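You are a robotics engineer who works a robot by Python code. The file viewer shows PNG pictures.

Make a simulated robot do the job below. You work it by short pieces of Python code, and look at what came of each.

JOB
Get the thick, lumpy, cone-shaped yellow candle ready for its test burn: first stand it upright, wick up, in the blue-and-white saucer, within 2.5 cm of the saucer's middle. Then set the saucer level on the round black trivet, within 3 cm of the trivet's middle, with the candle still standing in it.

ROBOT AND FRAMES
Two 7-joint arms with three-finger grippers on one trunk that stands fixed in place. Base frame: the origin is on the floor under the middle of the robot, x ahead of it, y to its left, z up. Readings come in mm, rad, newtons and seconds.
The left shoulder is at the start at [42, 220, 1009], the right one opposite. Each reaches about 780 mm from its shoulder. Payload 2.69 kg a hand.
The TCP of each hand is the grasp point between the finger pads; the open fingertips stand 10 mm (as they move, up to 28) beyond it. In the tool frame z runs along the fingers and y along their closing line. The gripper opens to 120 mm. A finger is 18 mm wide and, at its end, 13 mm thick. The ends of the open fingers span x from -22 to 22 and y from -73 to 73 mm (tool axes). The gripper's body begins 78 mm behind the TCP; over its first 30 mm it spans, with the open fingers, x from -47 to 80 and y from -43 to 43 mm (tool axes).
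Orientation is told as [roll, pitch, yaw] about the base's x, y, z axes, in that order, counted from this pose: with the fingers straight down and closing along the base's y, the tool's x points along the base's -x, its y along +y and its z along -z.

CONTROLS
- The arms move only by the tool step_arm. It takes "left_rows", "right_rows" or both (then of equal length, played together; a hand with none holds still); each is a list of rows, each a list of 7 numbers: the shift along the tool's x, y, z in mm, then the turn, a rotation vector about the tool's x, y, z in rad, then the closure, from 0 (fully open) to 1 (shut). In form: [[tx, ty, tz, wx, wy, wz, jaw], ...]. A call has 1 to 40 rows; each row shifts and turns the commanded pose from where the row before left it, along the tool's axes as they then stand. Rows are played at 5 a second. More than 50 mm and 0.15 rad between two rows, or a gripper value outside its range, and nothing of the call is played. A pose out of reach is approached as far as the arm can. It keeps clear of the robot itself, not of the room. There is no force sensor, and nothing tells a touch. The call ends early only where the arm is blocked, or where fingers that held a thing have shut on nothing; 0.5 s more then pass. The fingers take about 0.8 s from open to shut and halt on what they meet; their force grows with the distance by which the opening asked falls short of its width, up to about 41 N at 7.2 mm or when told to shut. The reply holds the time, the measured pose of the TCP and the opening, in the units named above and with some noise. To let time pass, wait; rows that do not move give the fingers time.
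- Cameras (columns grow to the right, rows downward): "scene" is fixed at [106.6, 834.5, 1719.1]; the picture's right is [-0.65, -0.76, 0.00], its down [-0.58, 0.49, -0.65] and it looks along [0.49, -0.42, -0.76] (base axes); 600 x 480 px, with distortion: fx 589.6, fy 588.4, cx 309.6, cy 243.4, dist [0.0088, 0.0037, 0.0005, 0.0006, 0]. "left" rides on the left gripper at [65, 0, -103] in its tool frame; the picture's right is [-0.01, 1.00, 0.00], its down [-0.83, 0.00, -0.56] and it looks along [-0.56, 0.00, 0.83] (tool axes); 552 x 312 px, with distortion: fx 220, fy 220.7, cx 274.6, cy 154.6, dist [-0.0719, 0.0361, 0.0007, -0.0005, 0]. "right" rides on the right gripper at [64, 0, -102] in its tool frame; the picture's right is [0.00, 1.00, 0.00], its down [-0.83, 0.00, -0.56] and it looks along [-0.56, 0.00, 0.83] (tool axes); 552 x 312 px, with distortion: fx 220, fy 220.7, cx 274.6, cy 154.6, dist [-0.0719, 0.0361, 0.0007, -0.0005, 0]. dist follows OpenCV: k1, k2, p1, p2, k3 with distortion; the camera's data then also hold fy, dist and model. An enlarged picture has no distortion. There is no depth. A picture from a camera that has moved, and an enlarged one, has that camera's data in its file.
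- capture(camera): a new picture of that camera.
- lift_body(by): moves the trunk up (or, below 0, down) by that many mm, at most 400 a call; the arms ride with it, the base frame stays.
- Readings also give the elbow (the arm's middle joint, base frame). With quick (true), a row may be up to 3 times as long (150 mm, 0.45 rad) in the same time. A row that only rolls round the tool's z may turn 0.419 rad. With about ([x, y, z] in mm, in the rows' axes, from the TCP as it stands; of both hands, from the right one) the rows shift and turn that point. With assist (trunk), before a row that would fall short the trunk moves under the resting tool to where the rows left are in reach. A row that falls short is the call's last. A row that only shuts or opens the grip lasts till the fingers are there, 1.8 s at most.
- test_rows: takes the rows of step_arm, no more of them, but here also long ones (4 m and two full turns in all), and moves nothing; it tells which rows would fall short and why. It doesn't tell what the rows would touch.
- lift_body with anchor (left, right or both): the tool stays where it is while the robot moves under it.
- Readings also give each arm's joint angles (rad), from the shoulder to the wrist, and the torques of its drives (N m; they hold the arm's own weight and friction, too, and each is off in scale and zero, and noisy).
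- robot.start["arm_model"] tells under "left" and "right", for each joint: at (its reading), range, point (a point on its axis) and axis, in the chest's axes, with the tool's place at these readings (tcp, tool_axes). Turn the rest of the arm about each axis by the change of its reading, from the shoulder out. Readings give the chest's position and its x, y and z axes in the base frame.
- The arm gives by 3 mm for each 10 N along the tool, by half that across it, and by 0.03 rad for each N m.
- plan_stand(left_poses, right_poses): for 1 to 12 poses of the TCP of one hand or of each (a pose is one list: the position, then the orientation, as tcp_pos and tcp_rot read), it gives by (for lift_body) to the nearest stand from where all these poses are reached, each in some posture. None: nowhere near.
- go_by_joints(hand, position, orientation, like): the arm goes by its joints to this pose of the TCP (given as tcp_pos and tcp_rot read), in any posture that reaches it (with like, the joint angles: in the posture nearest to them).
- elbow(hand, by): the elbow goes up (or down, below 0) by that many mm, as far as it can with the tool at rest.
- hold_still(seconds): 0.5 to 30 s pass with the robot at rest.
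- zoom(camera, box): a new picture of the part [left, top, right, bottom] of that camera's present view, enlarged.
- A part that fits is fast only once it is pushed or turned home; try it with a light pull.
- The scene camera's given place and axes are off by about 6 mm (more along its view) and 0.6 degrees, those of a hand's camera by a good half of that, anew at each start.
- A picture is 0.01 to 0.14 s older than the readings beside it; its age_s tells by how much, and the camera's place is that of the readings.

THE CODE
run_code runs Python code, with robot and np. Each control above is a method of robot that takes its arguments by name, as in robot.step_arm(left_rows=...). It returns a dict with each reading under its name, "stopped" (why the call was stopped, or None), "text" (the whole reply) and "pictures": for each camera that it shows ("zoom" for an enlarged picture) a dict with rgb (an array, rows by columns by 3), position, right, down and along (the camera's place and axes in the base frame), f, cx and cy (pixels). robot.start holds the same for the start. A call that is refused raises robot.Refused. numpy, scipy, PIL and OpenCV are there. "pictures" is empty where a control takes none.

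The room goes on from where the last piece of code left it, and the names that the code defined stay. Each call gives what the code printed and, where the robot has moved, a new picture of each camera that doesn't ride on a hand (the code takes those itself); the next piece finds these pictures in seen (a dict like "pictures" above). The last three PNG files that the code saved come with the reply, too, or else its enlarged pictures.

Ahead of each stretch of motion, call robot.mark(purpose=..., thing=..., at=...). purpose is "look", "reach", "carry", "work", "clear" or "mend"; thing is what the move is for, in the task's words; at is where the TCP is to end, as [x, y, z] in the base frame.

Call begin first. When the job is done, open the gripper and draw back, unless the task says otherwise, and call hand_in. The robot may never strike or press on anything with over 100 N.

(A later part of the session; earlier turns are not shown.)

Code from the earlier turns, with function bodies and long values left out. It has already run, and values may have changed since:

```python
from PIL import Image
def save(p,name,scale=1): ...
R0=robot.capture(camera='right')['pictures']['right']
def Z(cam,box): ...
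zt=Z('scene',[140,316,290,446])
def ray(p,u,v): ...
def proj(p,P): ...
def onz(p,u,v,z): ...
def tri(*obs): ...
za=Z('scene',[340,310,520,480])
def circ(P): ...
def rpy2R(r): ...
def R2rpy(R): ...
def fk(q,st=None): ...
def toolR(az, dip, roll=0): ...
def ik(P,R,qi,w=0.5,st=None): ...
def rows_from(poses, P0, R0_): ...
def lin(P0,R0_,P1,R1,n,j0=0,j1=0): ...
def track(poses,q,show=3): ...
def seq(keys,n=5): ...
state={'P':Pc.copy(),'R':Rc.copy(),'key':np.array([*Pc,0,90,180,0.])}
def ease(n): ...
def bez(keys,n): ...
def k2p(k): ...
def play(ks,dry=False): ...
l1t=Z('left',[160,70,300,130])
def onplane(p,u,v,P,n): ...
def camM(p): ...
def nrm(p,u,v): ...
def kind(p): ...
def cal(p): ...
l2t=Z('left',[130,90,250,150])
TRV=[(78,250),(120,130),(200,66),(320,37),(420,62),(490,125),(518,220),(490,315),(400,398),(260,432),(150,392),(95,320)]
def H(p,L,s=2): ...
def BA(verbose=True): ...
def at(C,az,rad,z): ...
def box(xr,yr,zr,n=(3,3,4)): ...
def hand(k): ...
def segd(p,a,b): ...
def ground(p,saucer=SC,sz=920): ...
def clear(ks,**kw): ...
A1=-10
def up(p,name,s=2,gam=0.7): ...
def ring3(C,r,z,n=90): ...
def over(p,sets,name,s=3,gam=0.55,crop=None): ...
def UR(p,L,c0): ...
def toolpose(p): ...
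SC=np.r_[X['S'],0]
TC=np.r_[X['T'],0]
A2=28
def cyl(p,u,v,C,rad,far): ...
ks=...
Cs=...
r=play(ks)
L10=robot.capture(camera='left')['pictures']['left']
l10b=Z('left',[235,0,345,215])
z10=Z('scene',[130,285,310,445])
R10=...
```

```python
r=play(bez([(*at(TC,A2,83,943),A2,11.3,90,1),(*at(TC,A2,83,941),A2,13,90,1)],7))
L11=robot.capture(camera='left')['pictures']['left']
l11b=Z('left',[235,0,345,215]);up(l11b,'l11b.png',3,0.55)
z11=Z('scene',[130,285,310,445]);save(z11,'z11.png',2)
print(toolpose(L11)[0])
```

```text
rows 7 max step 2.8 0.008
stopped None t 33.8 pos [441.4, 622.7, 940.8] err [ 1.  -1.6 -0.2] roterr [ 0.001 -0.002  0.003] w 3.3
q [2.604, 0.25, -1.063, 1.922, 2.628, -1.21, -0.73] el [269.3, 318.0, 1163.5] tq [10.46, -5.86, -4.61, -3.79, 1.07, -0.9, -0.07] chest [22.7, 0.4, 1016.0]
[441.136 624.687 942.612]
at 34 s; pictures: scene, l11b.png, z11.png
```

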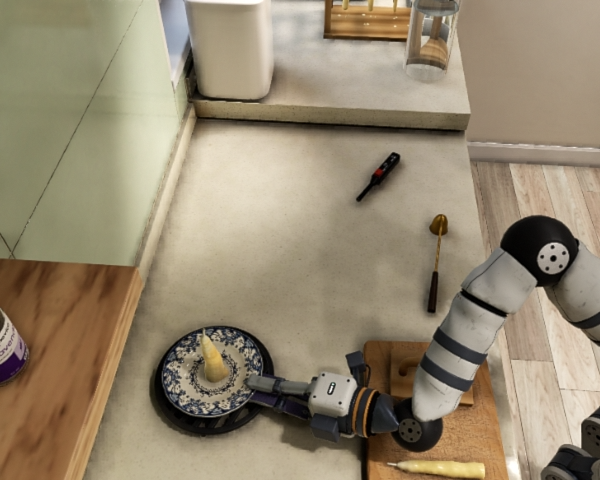

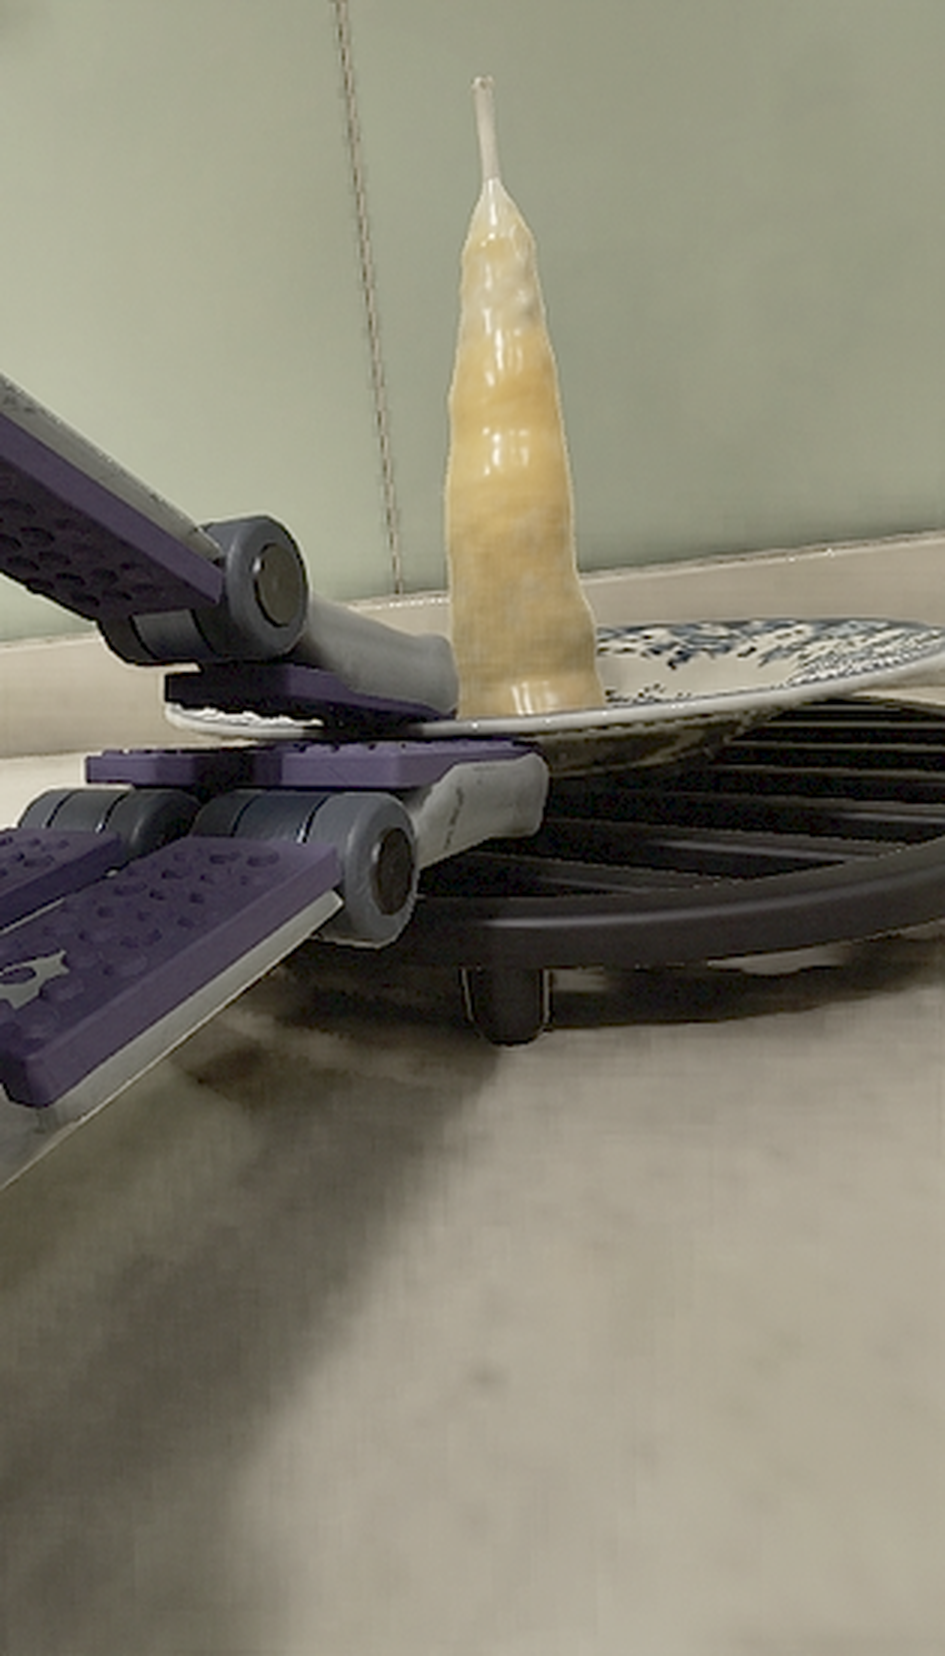

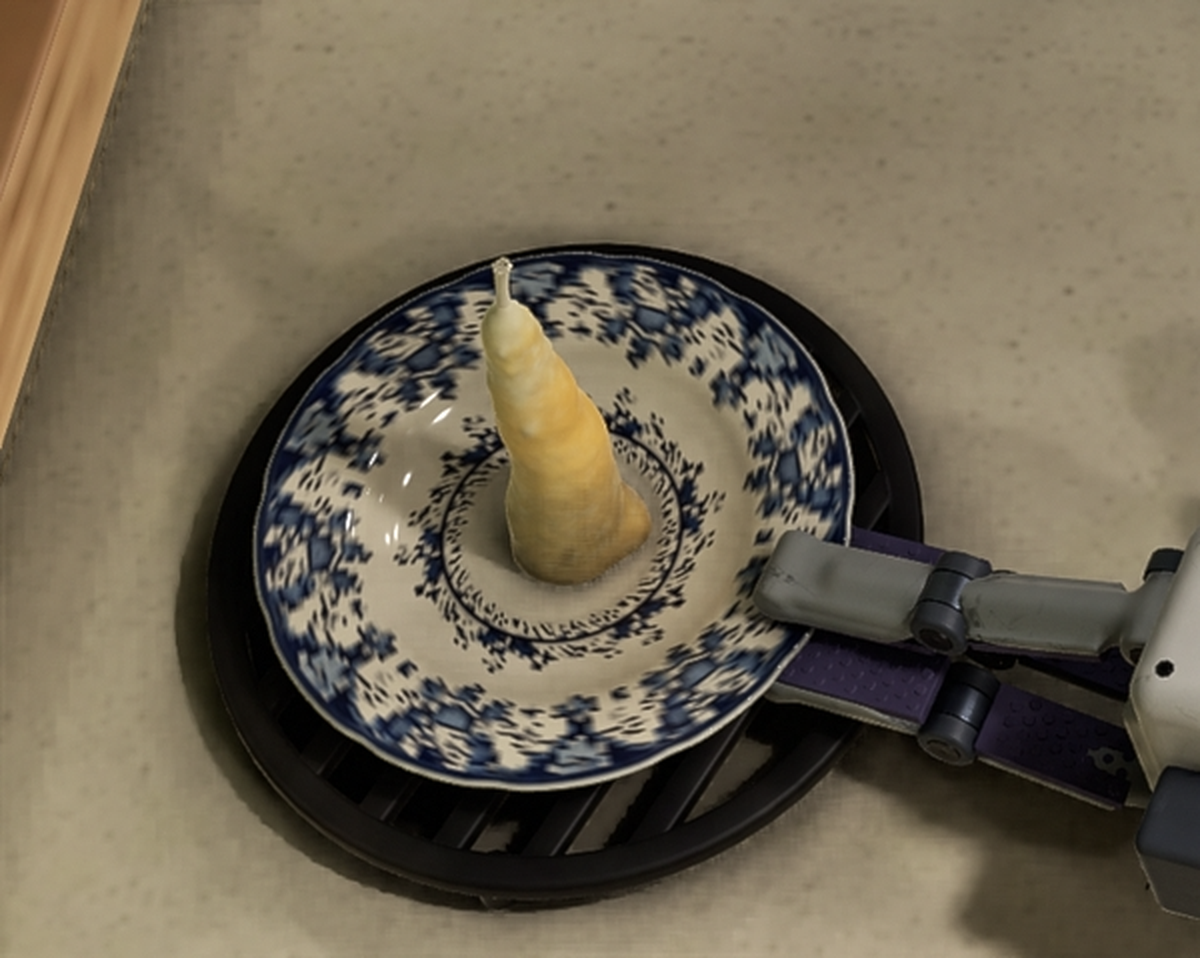

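```python
END=at(TC,A2,175,1045)
robot.mark(purpose='clear',thing='blue-and-white saucer',at=[float(v) for v in END])
r=play([np.r_[state['key'][:6],0.915]])
L12=robot.capture(camera='left')['pictures']['left']
l12b=Z('left',[225,40,325,190]);up(l12b,'l12b.png',3,0.5)
z12=Z('scene',[130,285,310,445]);save(z12,'z12.png',2)
```

```text
rows 1 max step 0.0 0.0
stopped None t 35.0 pos [441.1, 623.3, 940.5] err [ 0.7 -1.  -0.5] roterr [ 0.    -0.     0.003] w 10.0
q [2.601, 0.25, -1.061, 1.922, 2.63, -1.211, -0.731] el [268.7, 316.7, 1164.2] tq [10.75, -5.77, -4.42, -4.15, 0.98, -0.96, -0.02] chest [22.6, 0.3, 1016.0]
at 35 s; pictures: scene, l12b.png, z12.png
```

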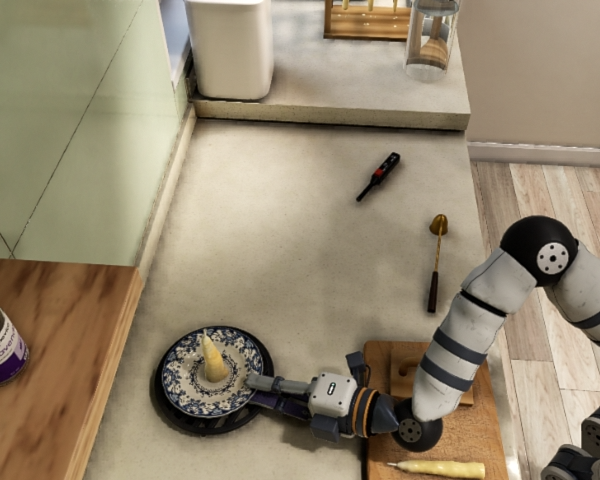

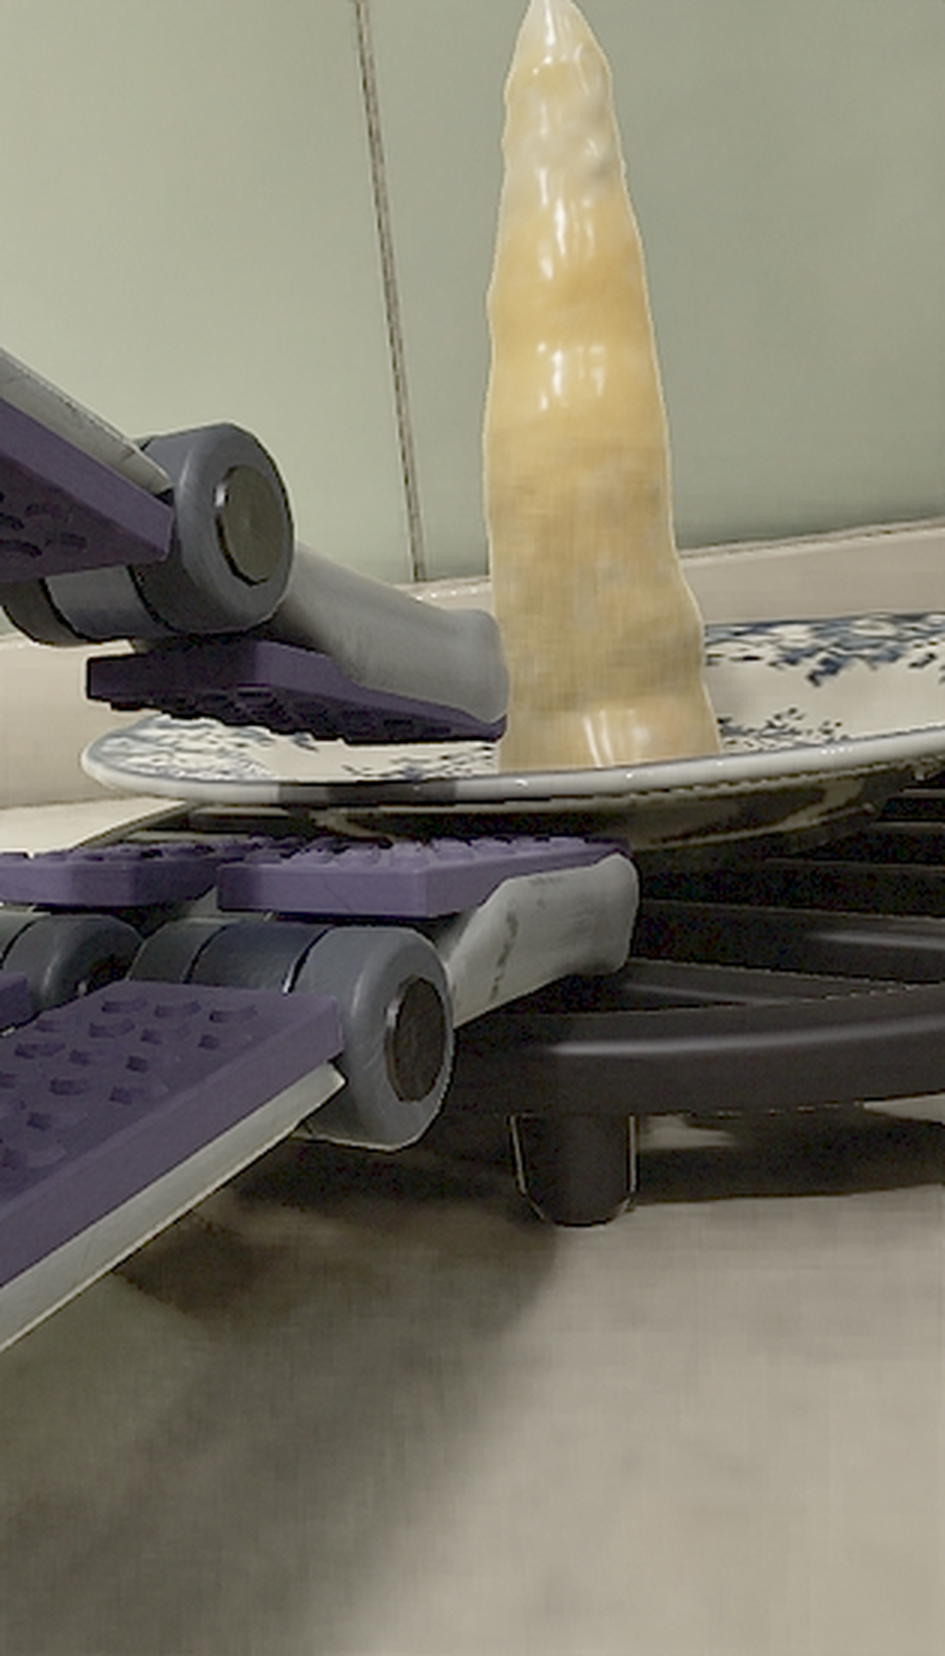

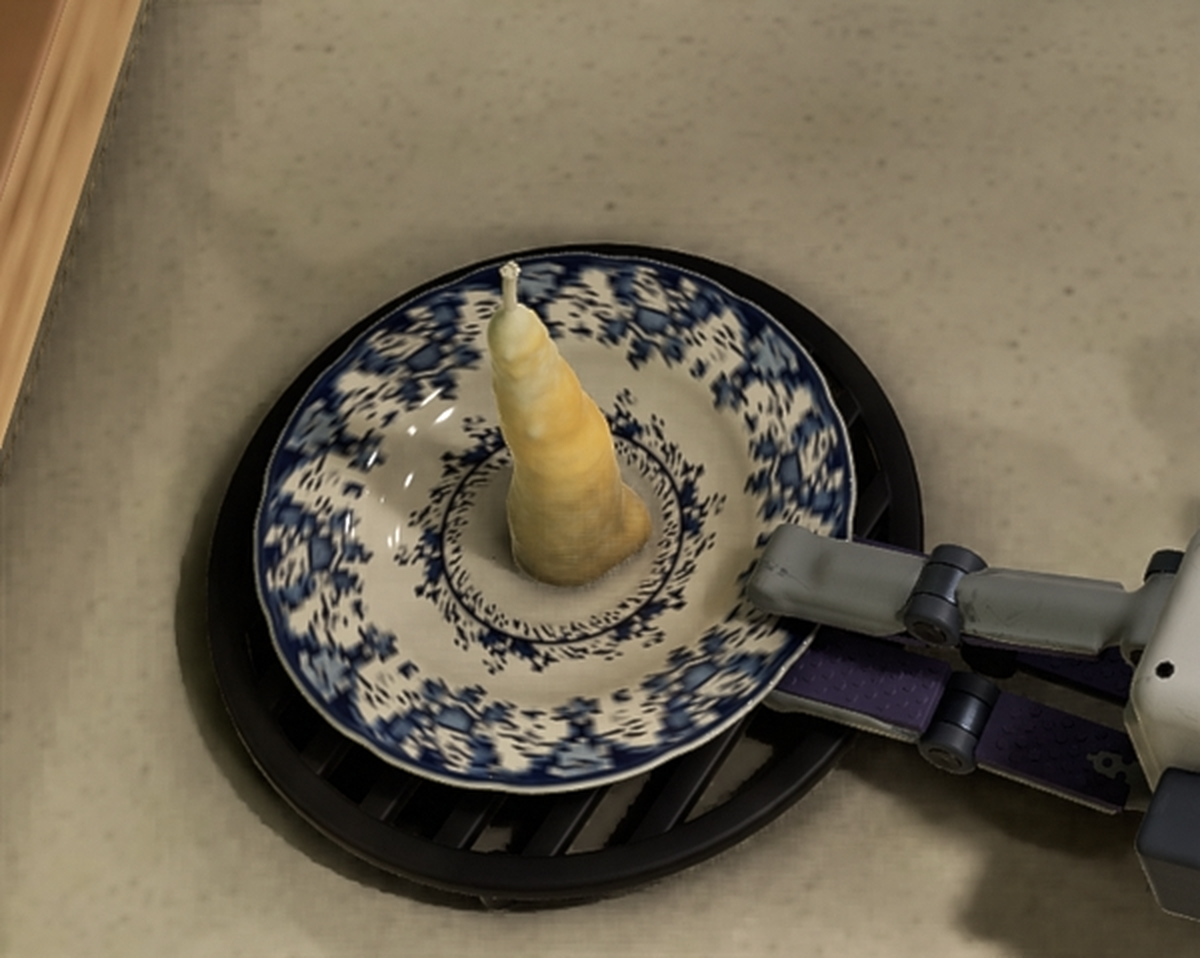

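```python
t13=np.tan(np.radians(13))
ks=[np.r_[at(TC,A2,83+d,941.6+d*t13),A2,13,90,0.915] for d in (2.5,7,13,21,31)]
K=np.array([ks[-1],np.r_[at(TC,A2,160,960),A2,16,90,0.915],np.r_[END,A2,24,90,0.915]])
for s,j in zip((0.13,0.27,0.42,0.57,0.71,0.83,0.92,0.975,1.0),(0.915,0.915,0.85,0.7,0.5,0.3,0.1,0,0)):
    k=(1-s)**2*K[0]+2*s*(1-s)*K[1]+s*s*K[2];k[6]=j;ks.append(k)
clear(ks,saucer=None)
mins=min((p[:,2]-ground(p,saucer=None)).min() for k in ks[2:] for p in hand(k).values())
if mins>0:
    r=play(ks)
    L13=robot.capture(camera='left')['pictures']['left'];up(L13,'l13.png')
    z13=Z('scene',[130,285,310,445]);save(z13,'z13.png',2)
```

```text
[438.18 623.14 942.18  28.    13.    90.     0.92] {'fing': 0.3, 'body': 11.4, 'cam': 39.9, 'wrist': 11.4}
[434.21 621.02 943.22  28.    13.    90.     0.92] {'fing': 1.3, 'body': 12.4, 'cam': 38.5, 'wrist': 12.4}
[428.91 618.21 944.6   28.    13.    90.     0.92] {'fing': 2.7, 'body': 13.8, 'cam': 39.9, 'wrist': 13.8}
[421.85 614.45 946.45  28.    13.    90.     0.92] {'fing': 4.5, 'body': 12.1, 'cam': 39.4, 'wrist': 15.5}
[413.02 609.76 948.76  28.    13.    90.     0.92] {'fing': 6.8, 'body': 10.9, 'cam': 37.9, 'wrist': 17.8}
[402.92 604.39 952.93  28.    13.86  90.     0.92] {'fing': 28.7, 'body': 16.6, 'cam': 1.9, 'wrist': 15.6}
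[393.08 599.16 960.21  28.    14.98  90.     0.92] {'fing': 35.5, 'body': 13.0, 'cam': 9.0, 'wrist': 26.1}
[383.73 594.18 971.21  28.    16.4   90.     0.85] {'fing': 42.2, 'body': 22.8, 'cam': 19.8, 'wrist': 34.1}
[375.61 589.87 985.54  28.    18.04  90.     0.7 ] {'fing': 47.7, 'body': 40.5, 'cam': 33.9, 'wrist': 52.5}
[ 369.14  586.43 1001.9    28.     19.78   90.      0.5 ] {'fing': 53.0, 'body': 55.1, 'cam': 53.1, 'wrist': 73.1}
[ 364.45  583.93 1018.23   28.     21.42   90.      0.3 ] {'fing': 54.2, 'body': 74.4, 'cam': 72.1, 'wrist': 93.4}
[ 361.45  582.34 1031.87   28.     22.75   90.      0.1 ] {'fing': 58.9, 'body': 90.4, 'cam': 87.9, 'wrist': 110.3}
[ 359.84  581.48 1040.8    28.     23.6    90.      0.  ] {'fing': 64.4, 'body': 100.9, 'cam': 98.2, 'wrist': 121.3}
[ 359.16  581.12 1045.     28.     24.     90.      0.  ] {'fing': 69.0, 'body': 99.4, 'cam': 103.1, 'wrist': 126.5}
rows 14 max step 17.9 0.03
stopped None t 38.3 pos [361.0, 579.7, 1045.7] err [ 1.8 -1.4  0.7] roterr [-0.003  0.002 -0.001] w 120.1
q [2.705, -0.044, -1.55, 2.108, 2.089, -1.321, -0.269] el [255.3, 233.9, 1210.5] tq [8.45, -4.28, -4.9, -4.31, 1.32, -0.38, -0.09] chest [22.7, 0.5, 1017.9]
at 38 s; pictures: scene, l13.png, z13.png
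```

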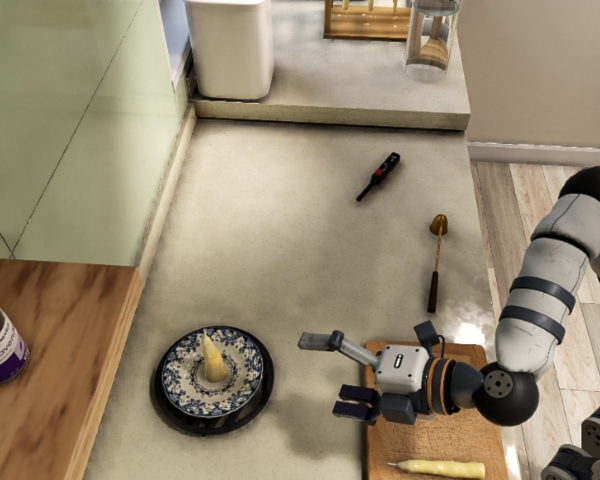

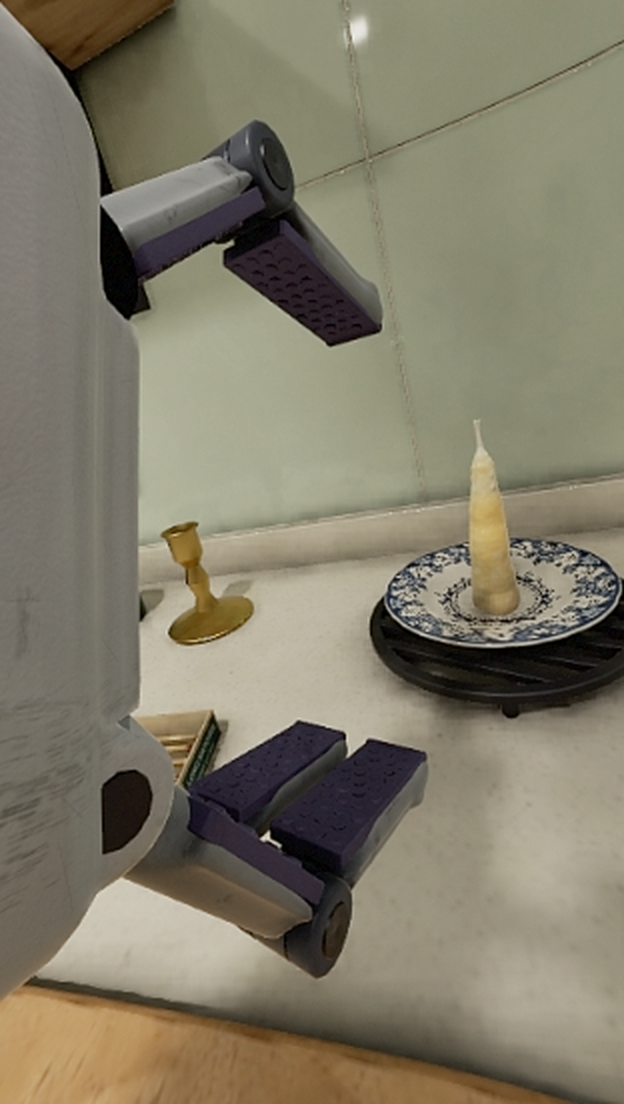

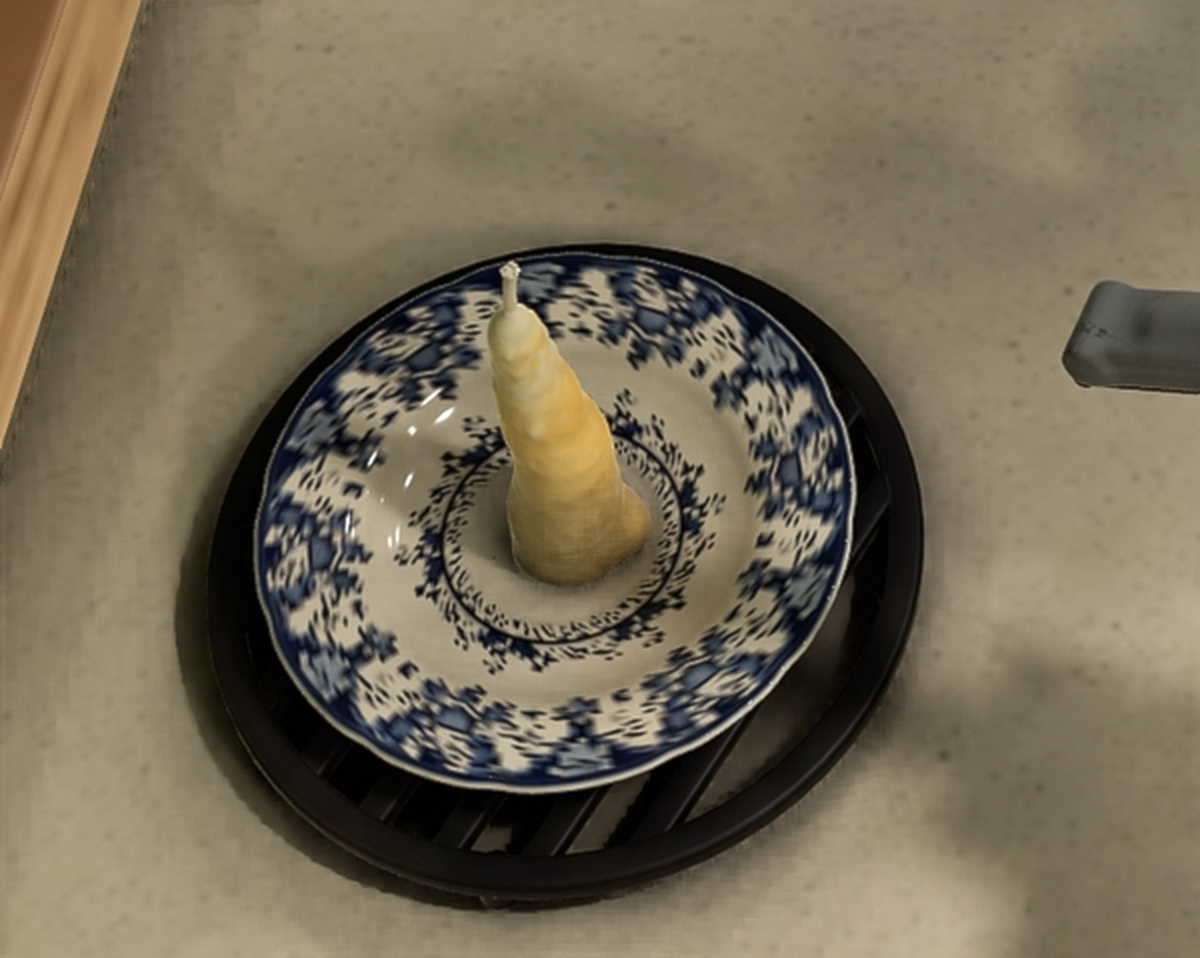

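```python
c,rad,_=circ([onz(cal(z13),u/2,v/2,938) for u,v in [(258,545),(290,428),(390,315),(585,254),(705,278),(805,358),(853,480),(790,665),(665,757),(520,786),(380,755),(290,665)]])
print('saucer',c,rad,'off trivet',np.linalg.norm(c-TC[:2]).round(1))
w=tri((cal(z13),255,134),(cal(L13),211,73));print('wick',w,'off saucer',np.linalg.norm(w[0][:2]-c).round(1))
b=onz(cal(z13),578/2,525/2,923.5);print('base',b,np.linalg.norm(b[:2]-c).round(1))
R1=robot.capture(camera='right')['pictures']['right']
Image.fromarray(np.hstack([R0['rgb'][:200,400:],R1['rgb'][:200,400:]]).astype(np.uint8)).resize((1216,800),Image.LANCZOS).save('cmp.png')
zf=Z('scene',[340,310,520,480]);Image.fromarray(np.hstack([za['rgb'],zf['rgb']]).astype(np.uint8)).save('cmp2.png')
```

```text
saucer [515.  663.6] 73.0 off trivet 1.4
wick (array([ 514.7,  660.6, 1045.7]), [0.6, 0.6]) off saucer 3.0
base [515.025 659.303 923.5  ] 4.3
at 38 s; pictures: cmp.png, cmp2.png
```

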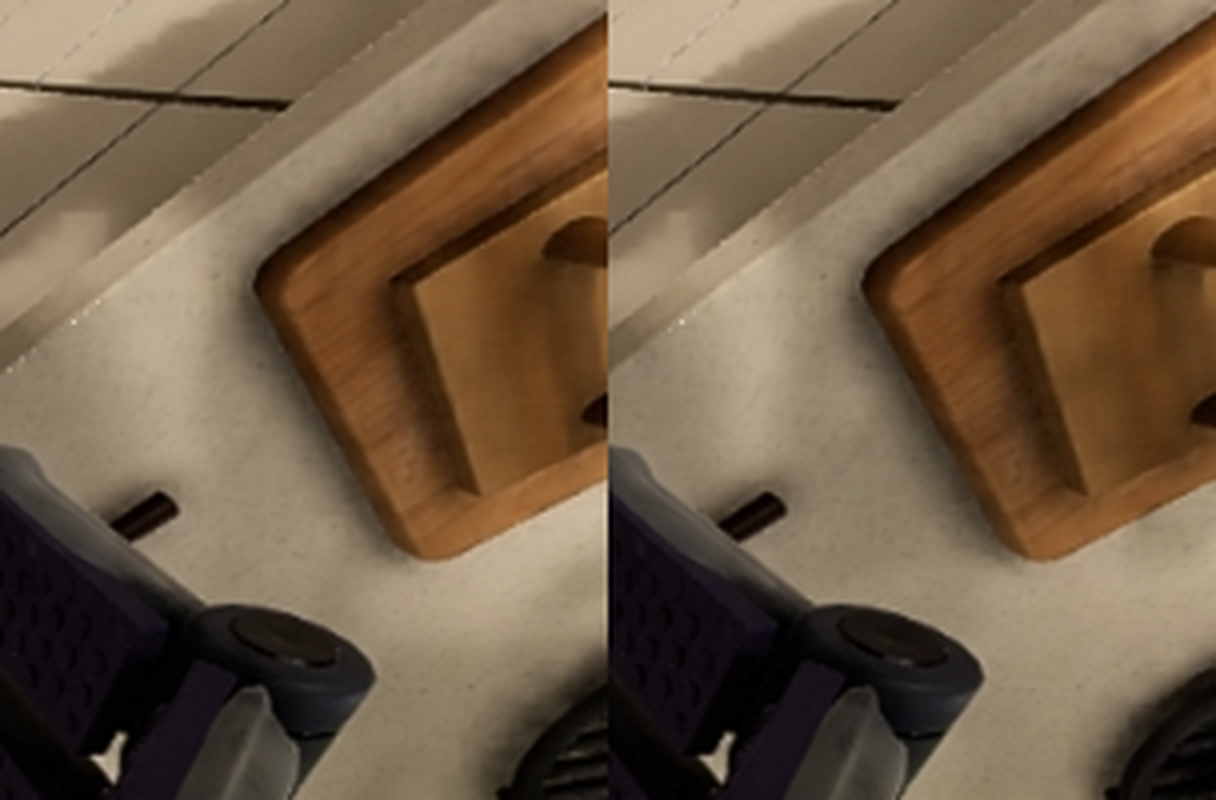

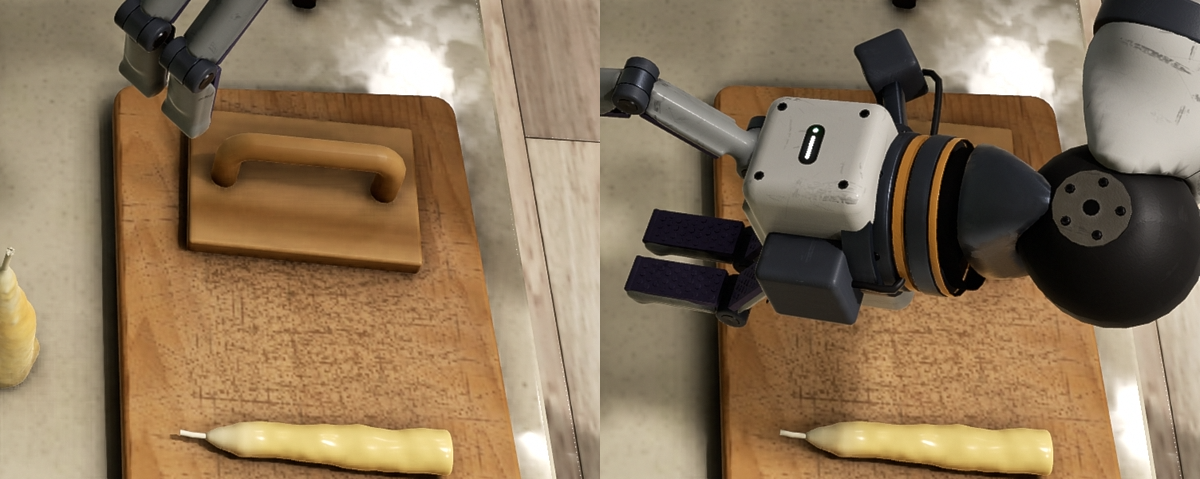

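Request:
hand_in()

```text
Handed in.
```

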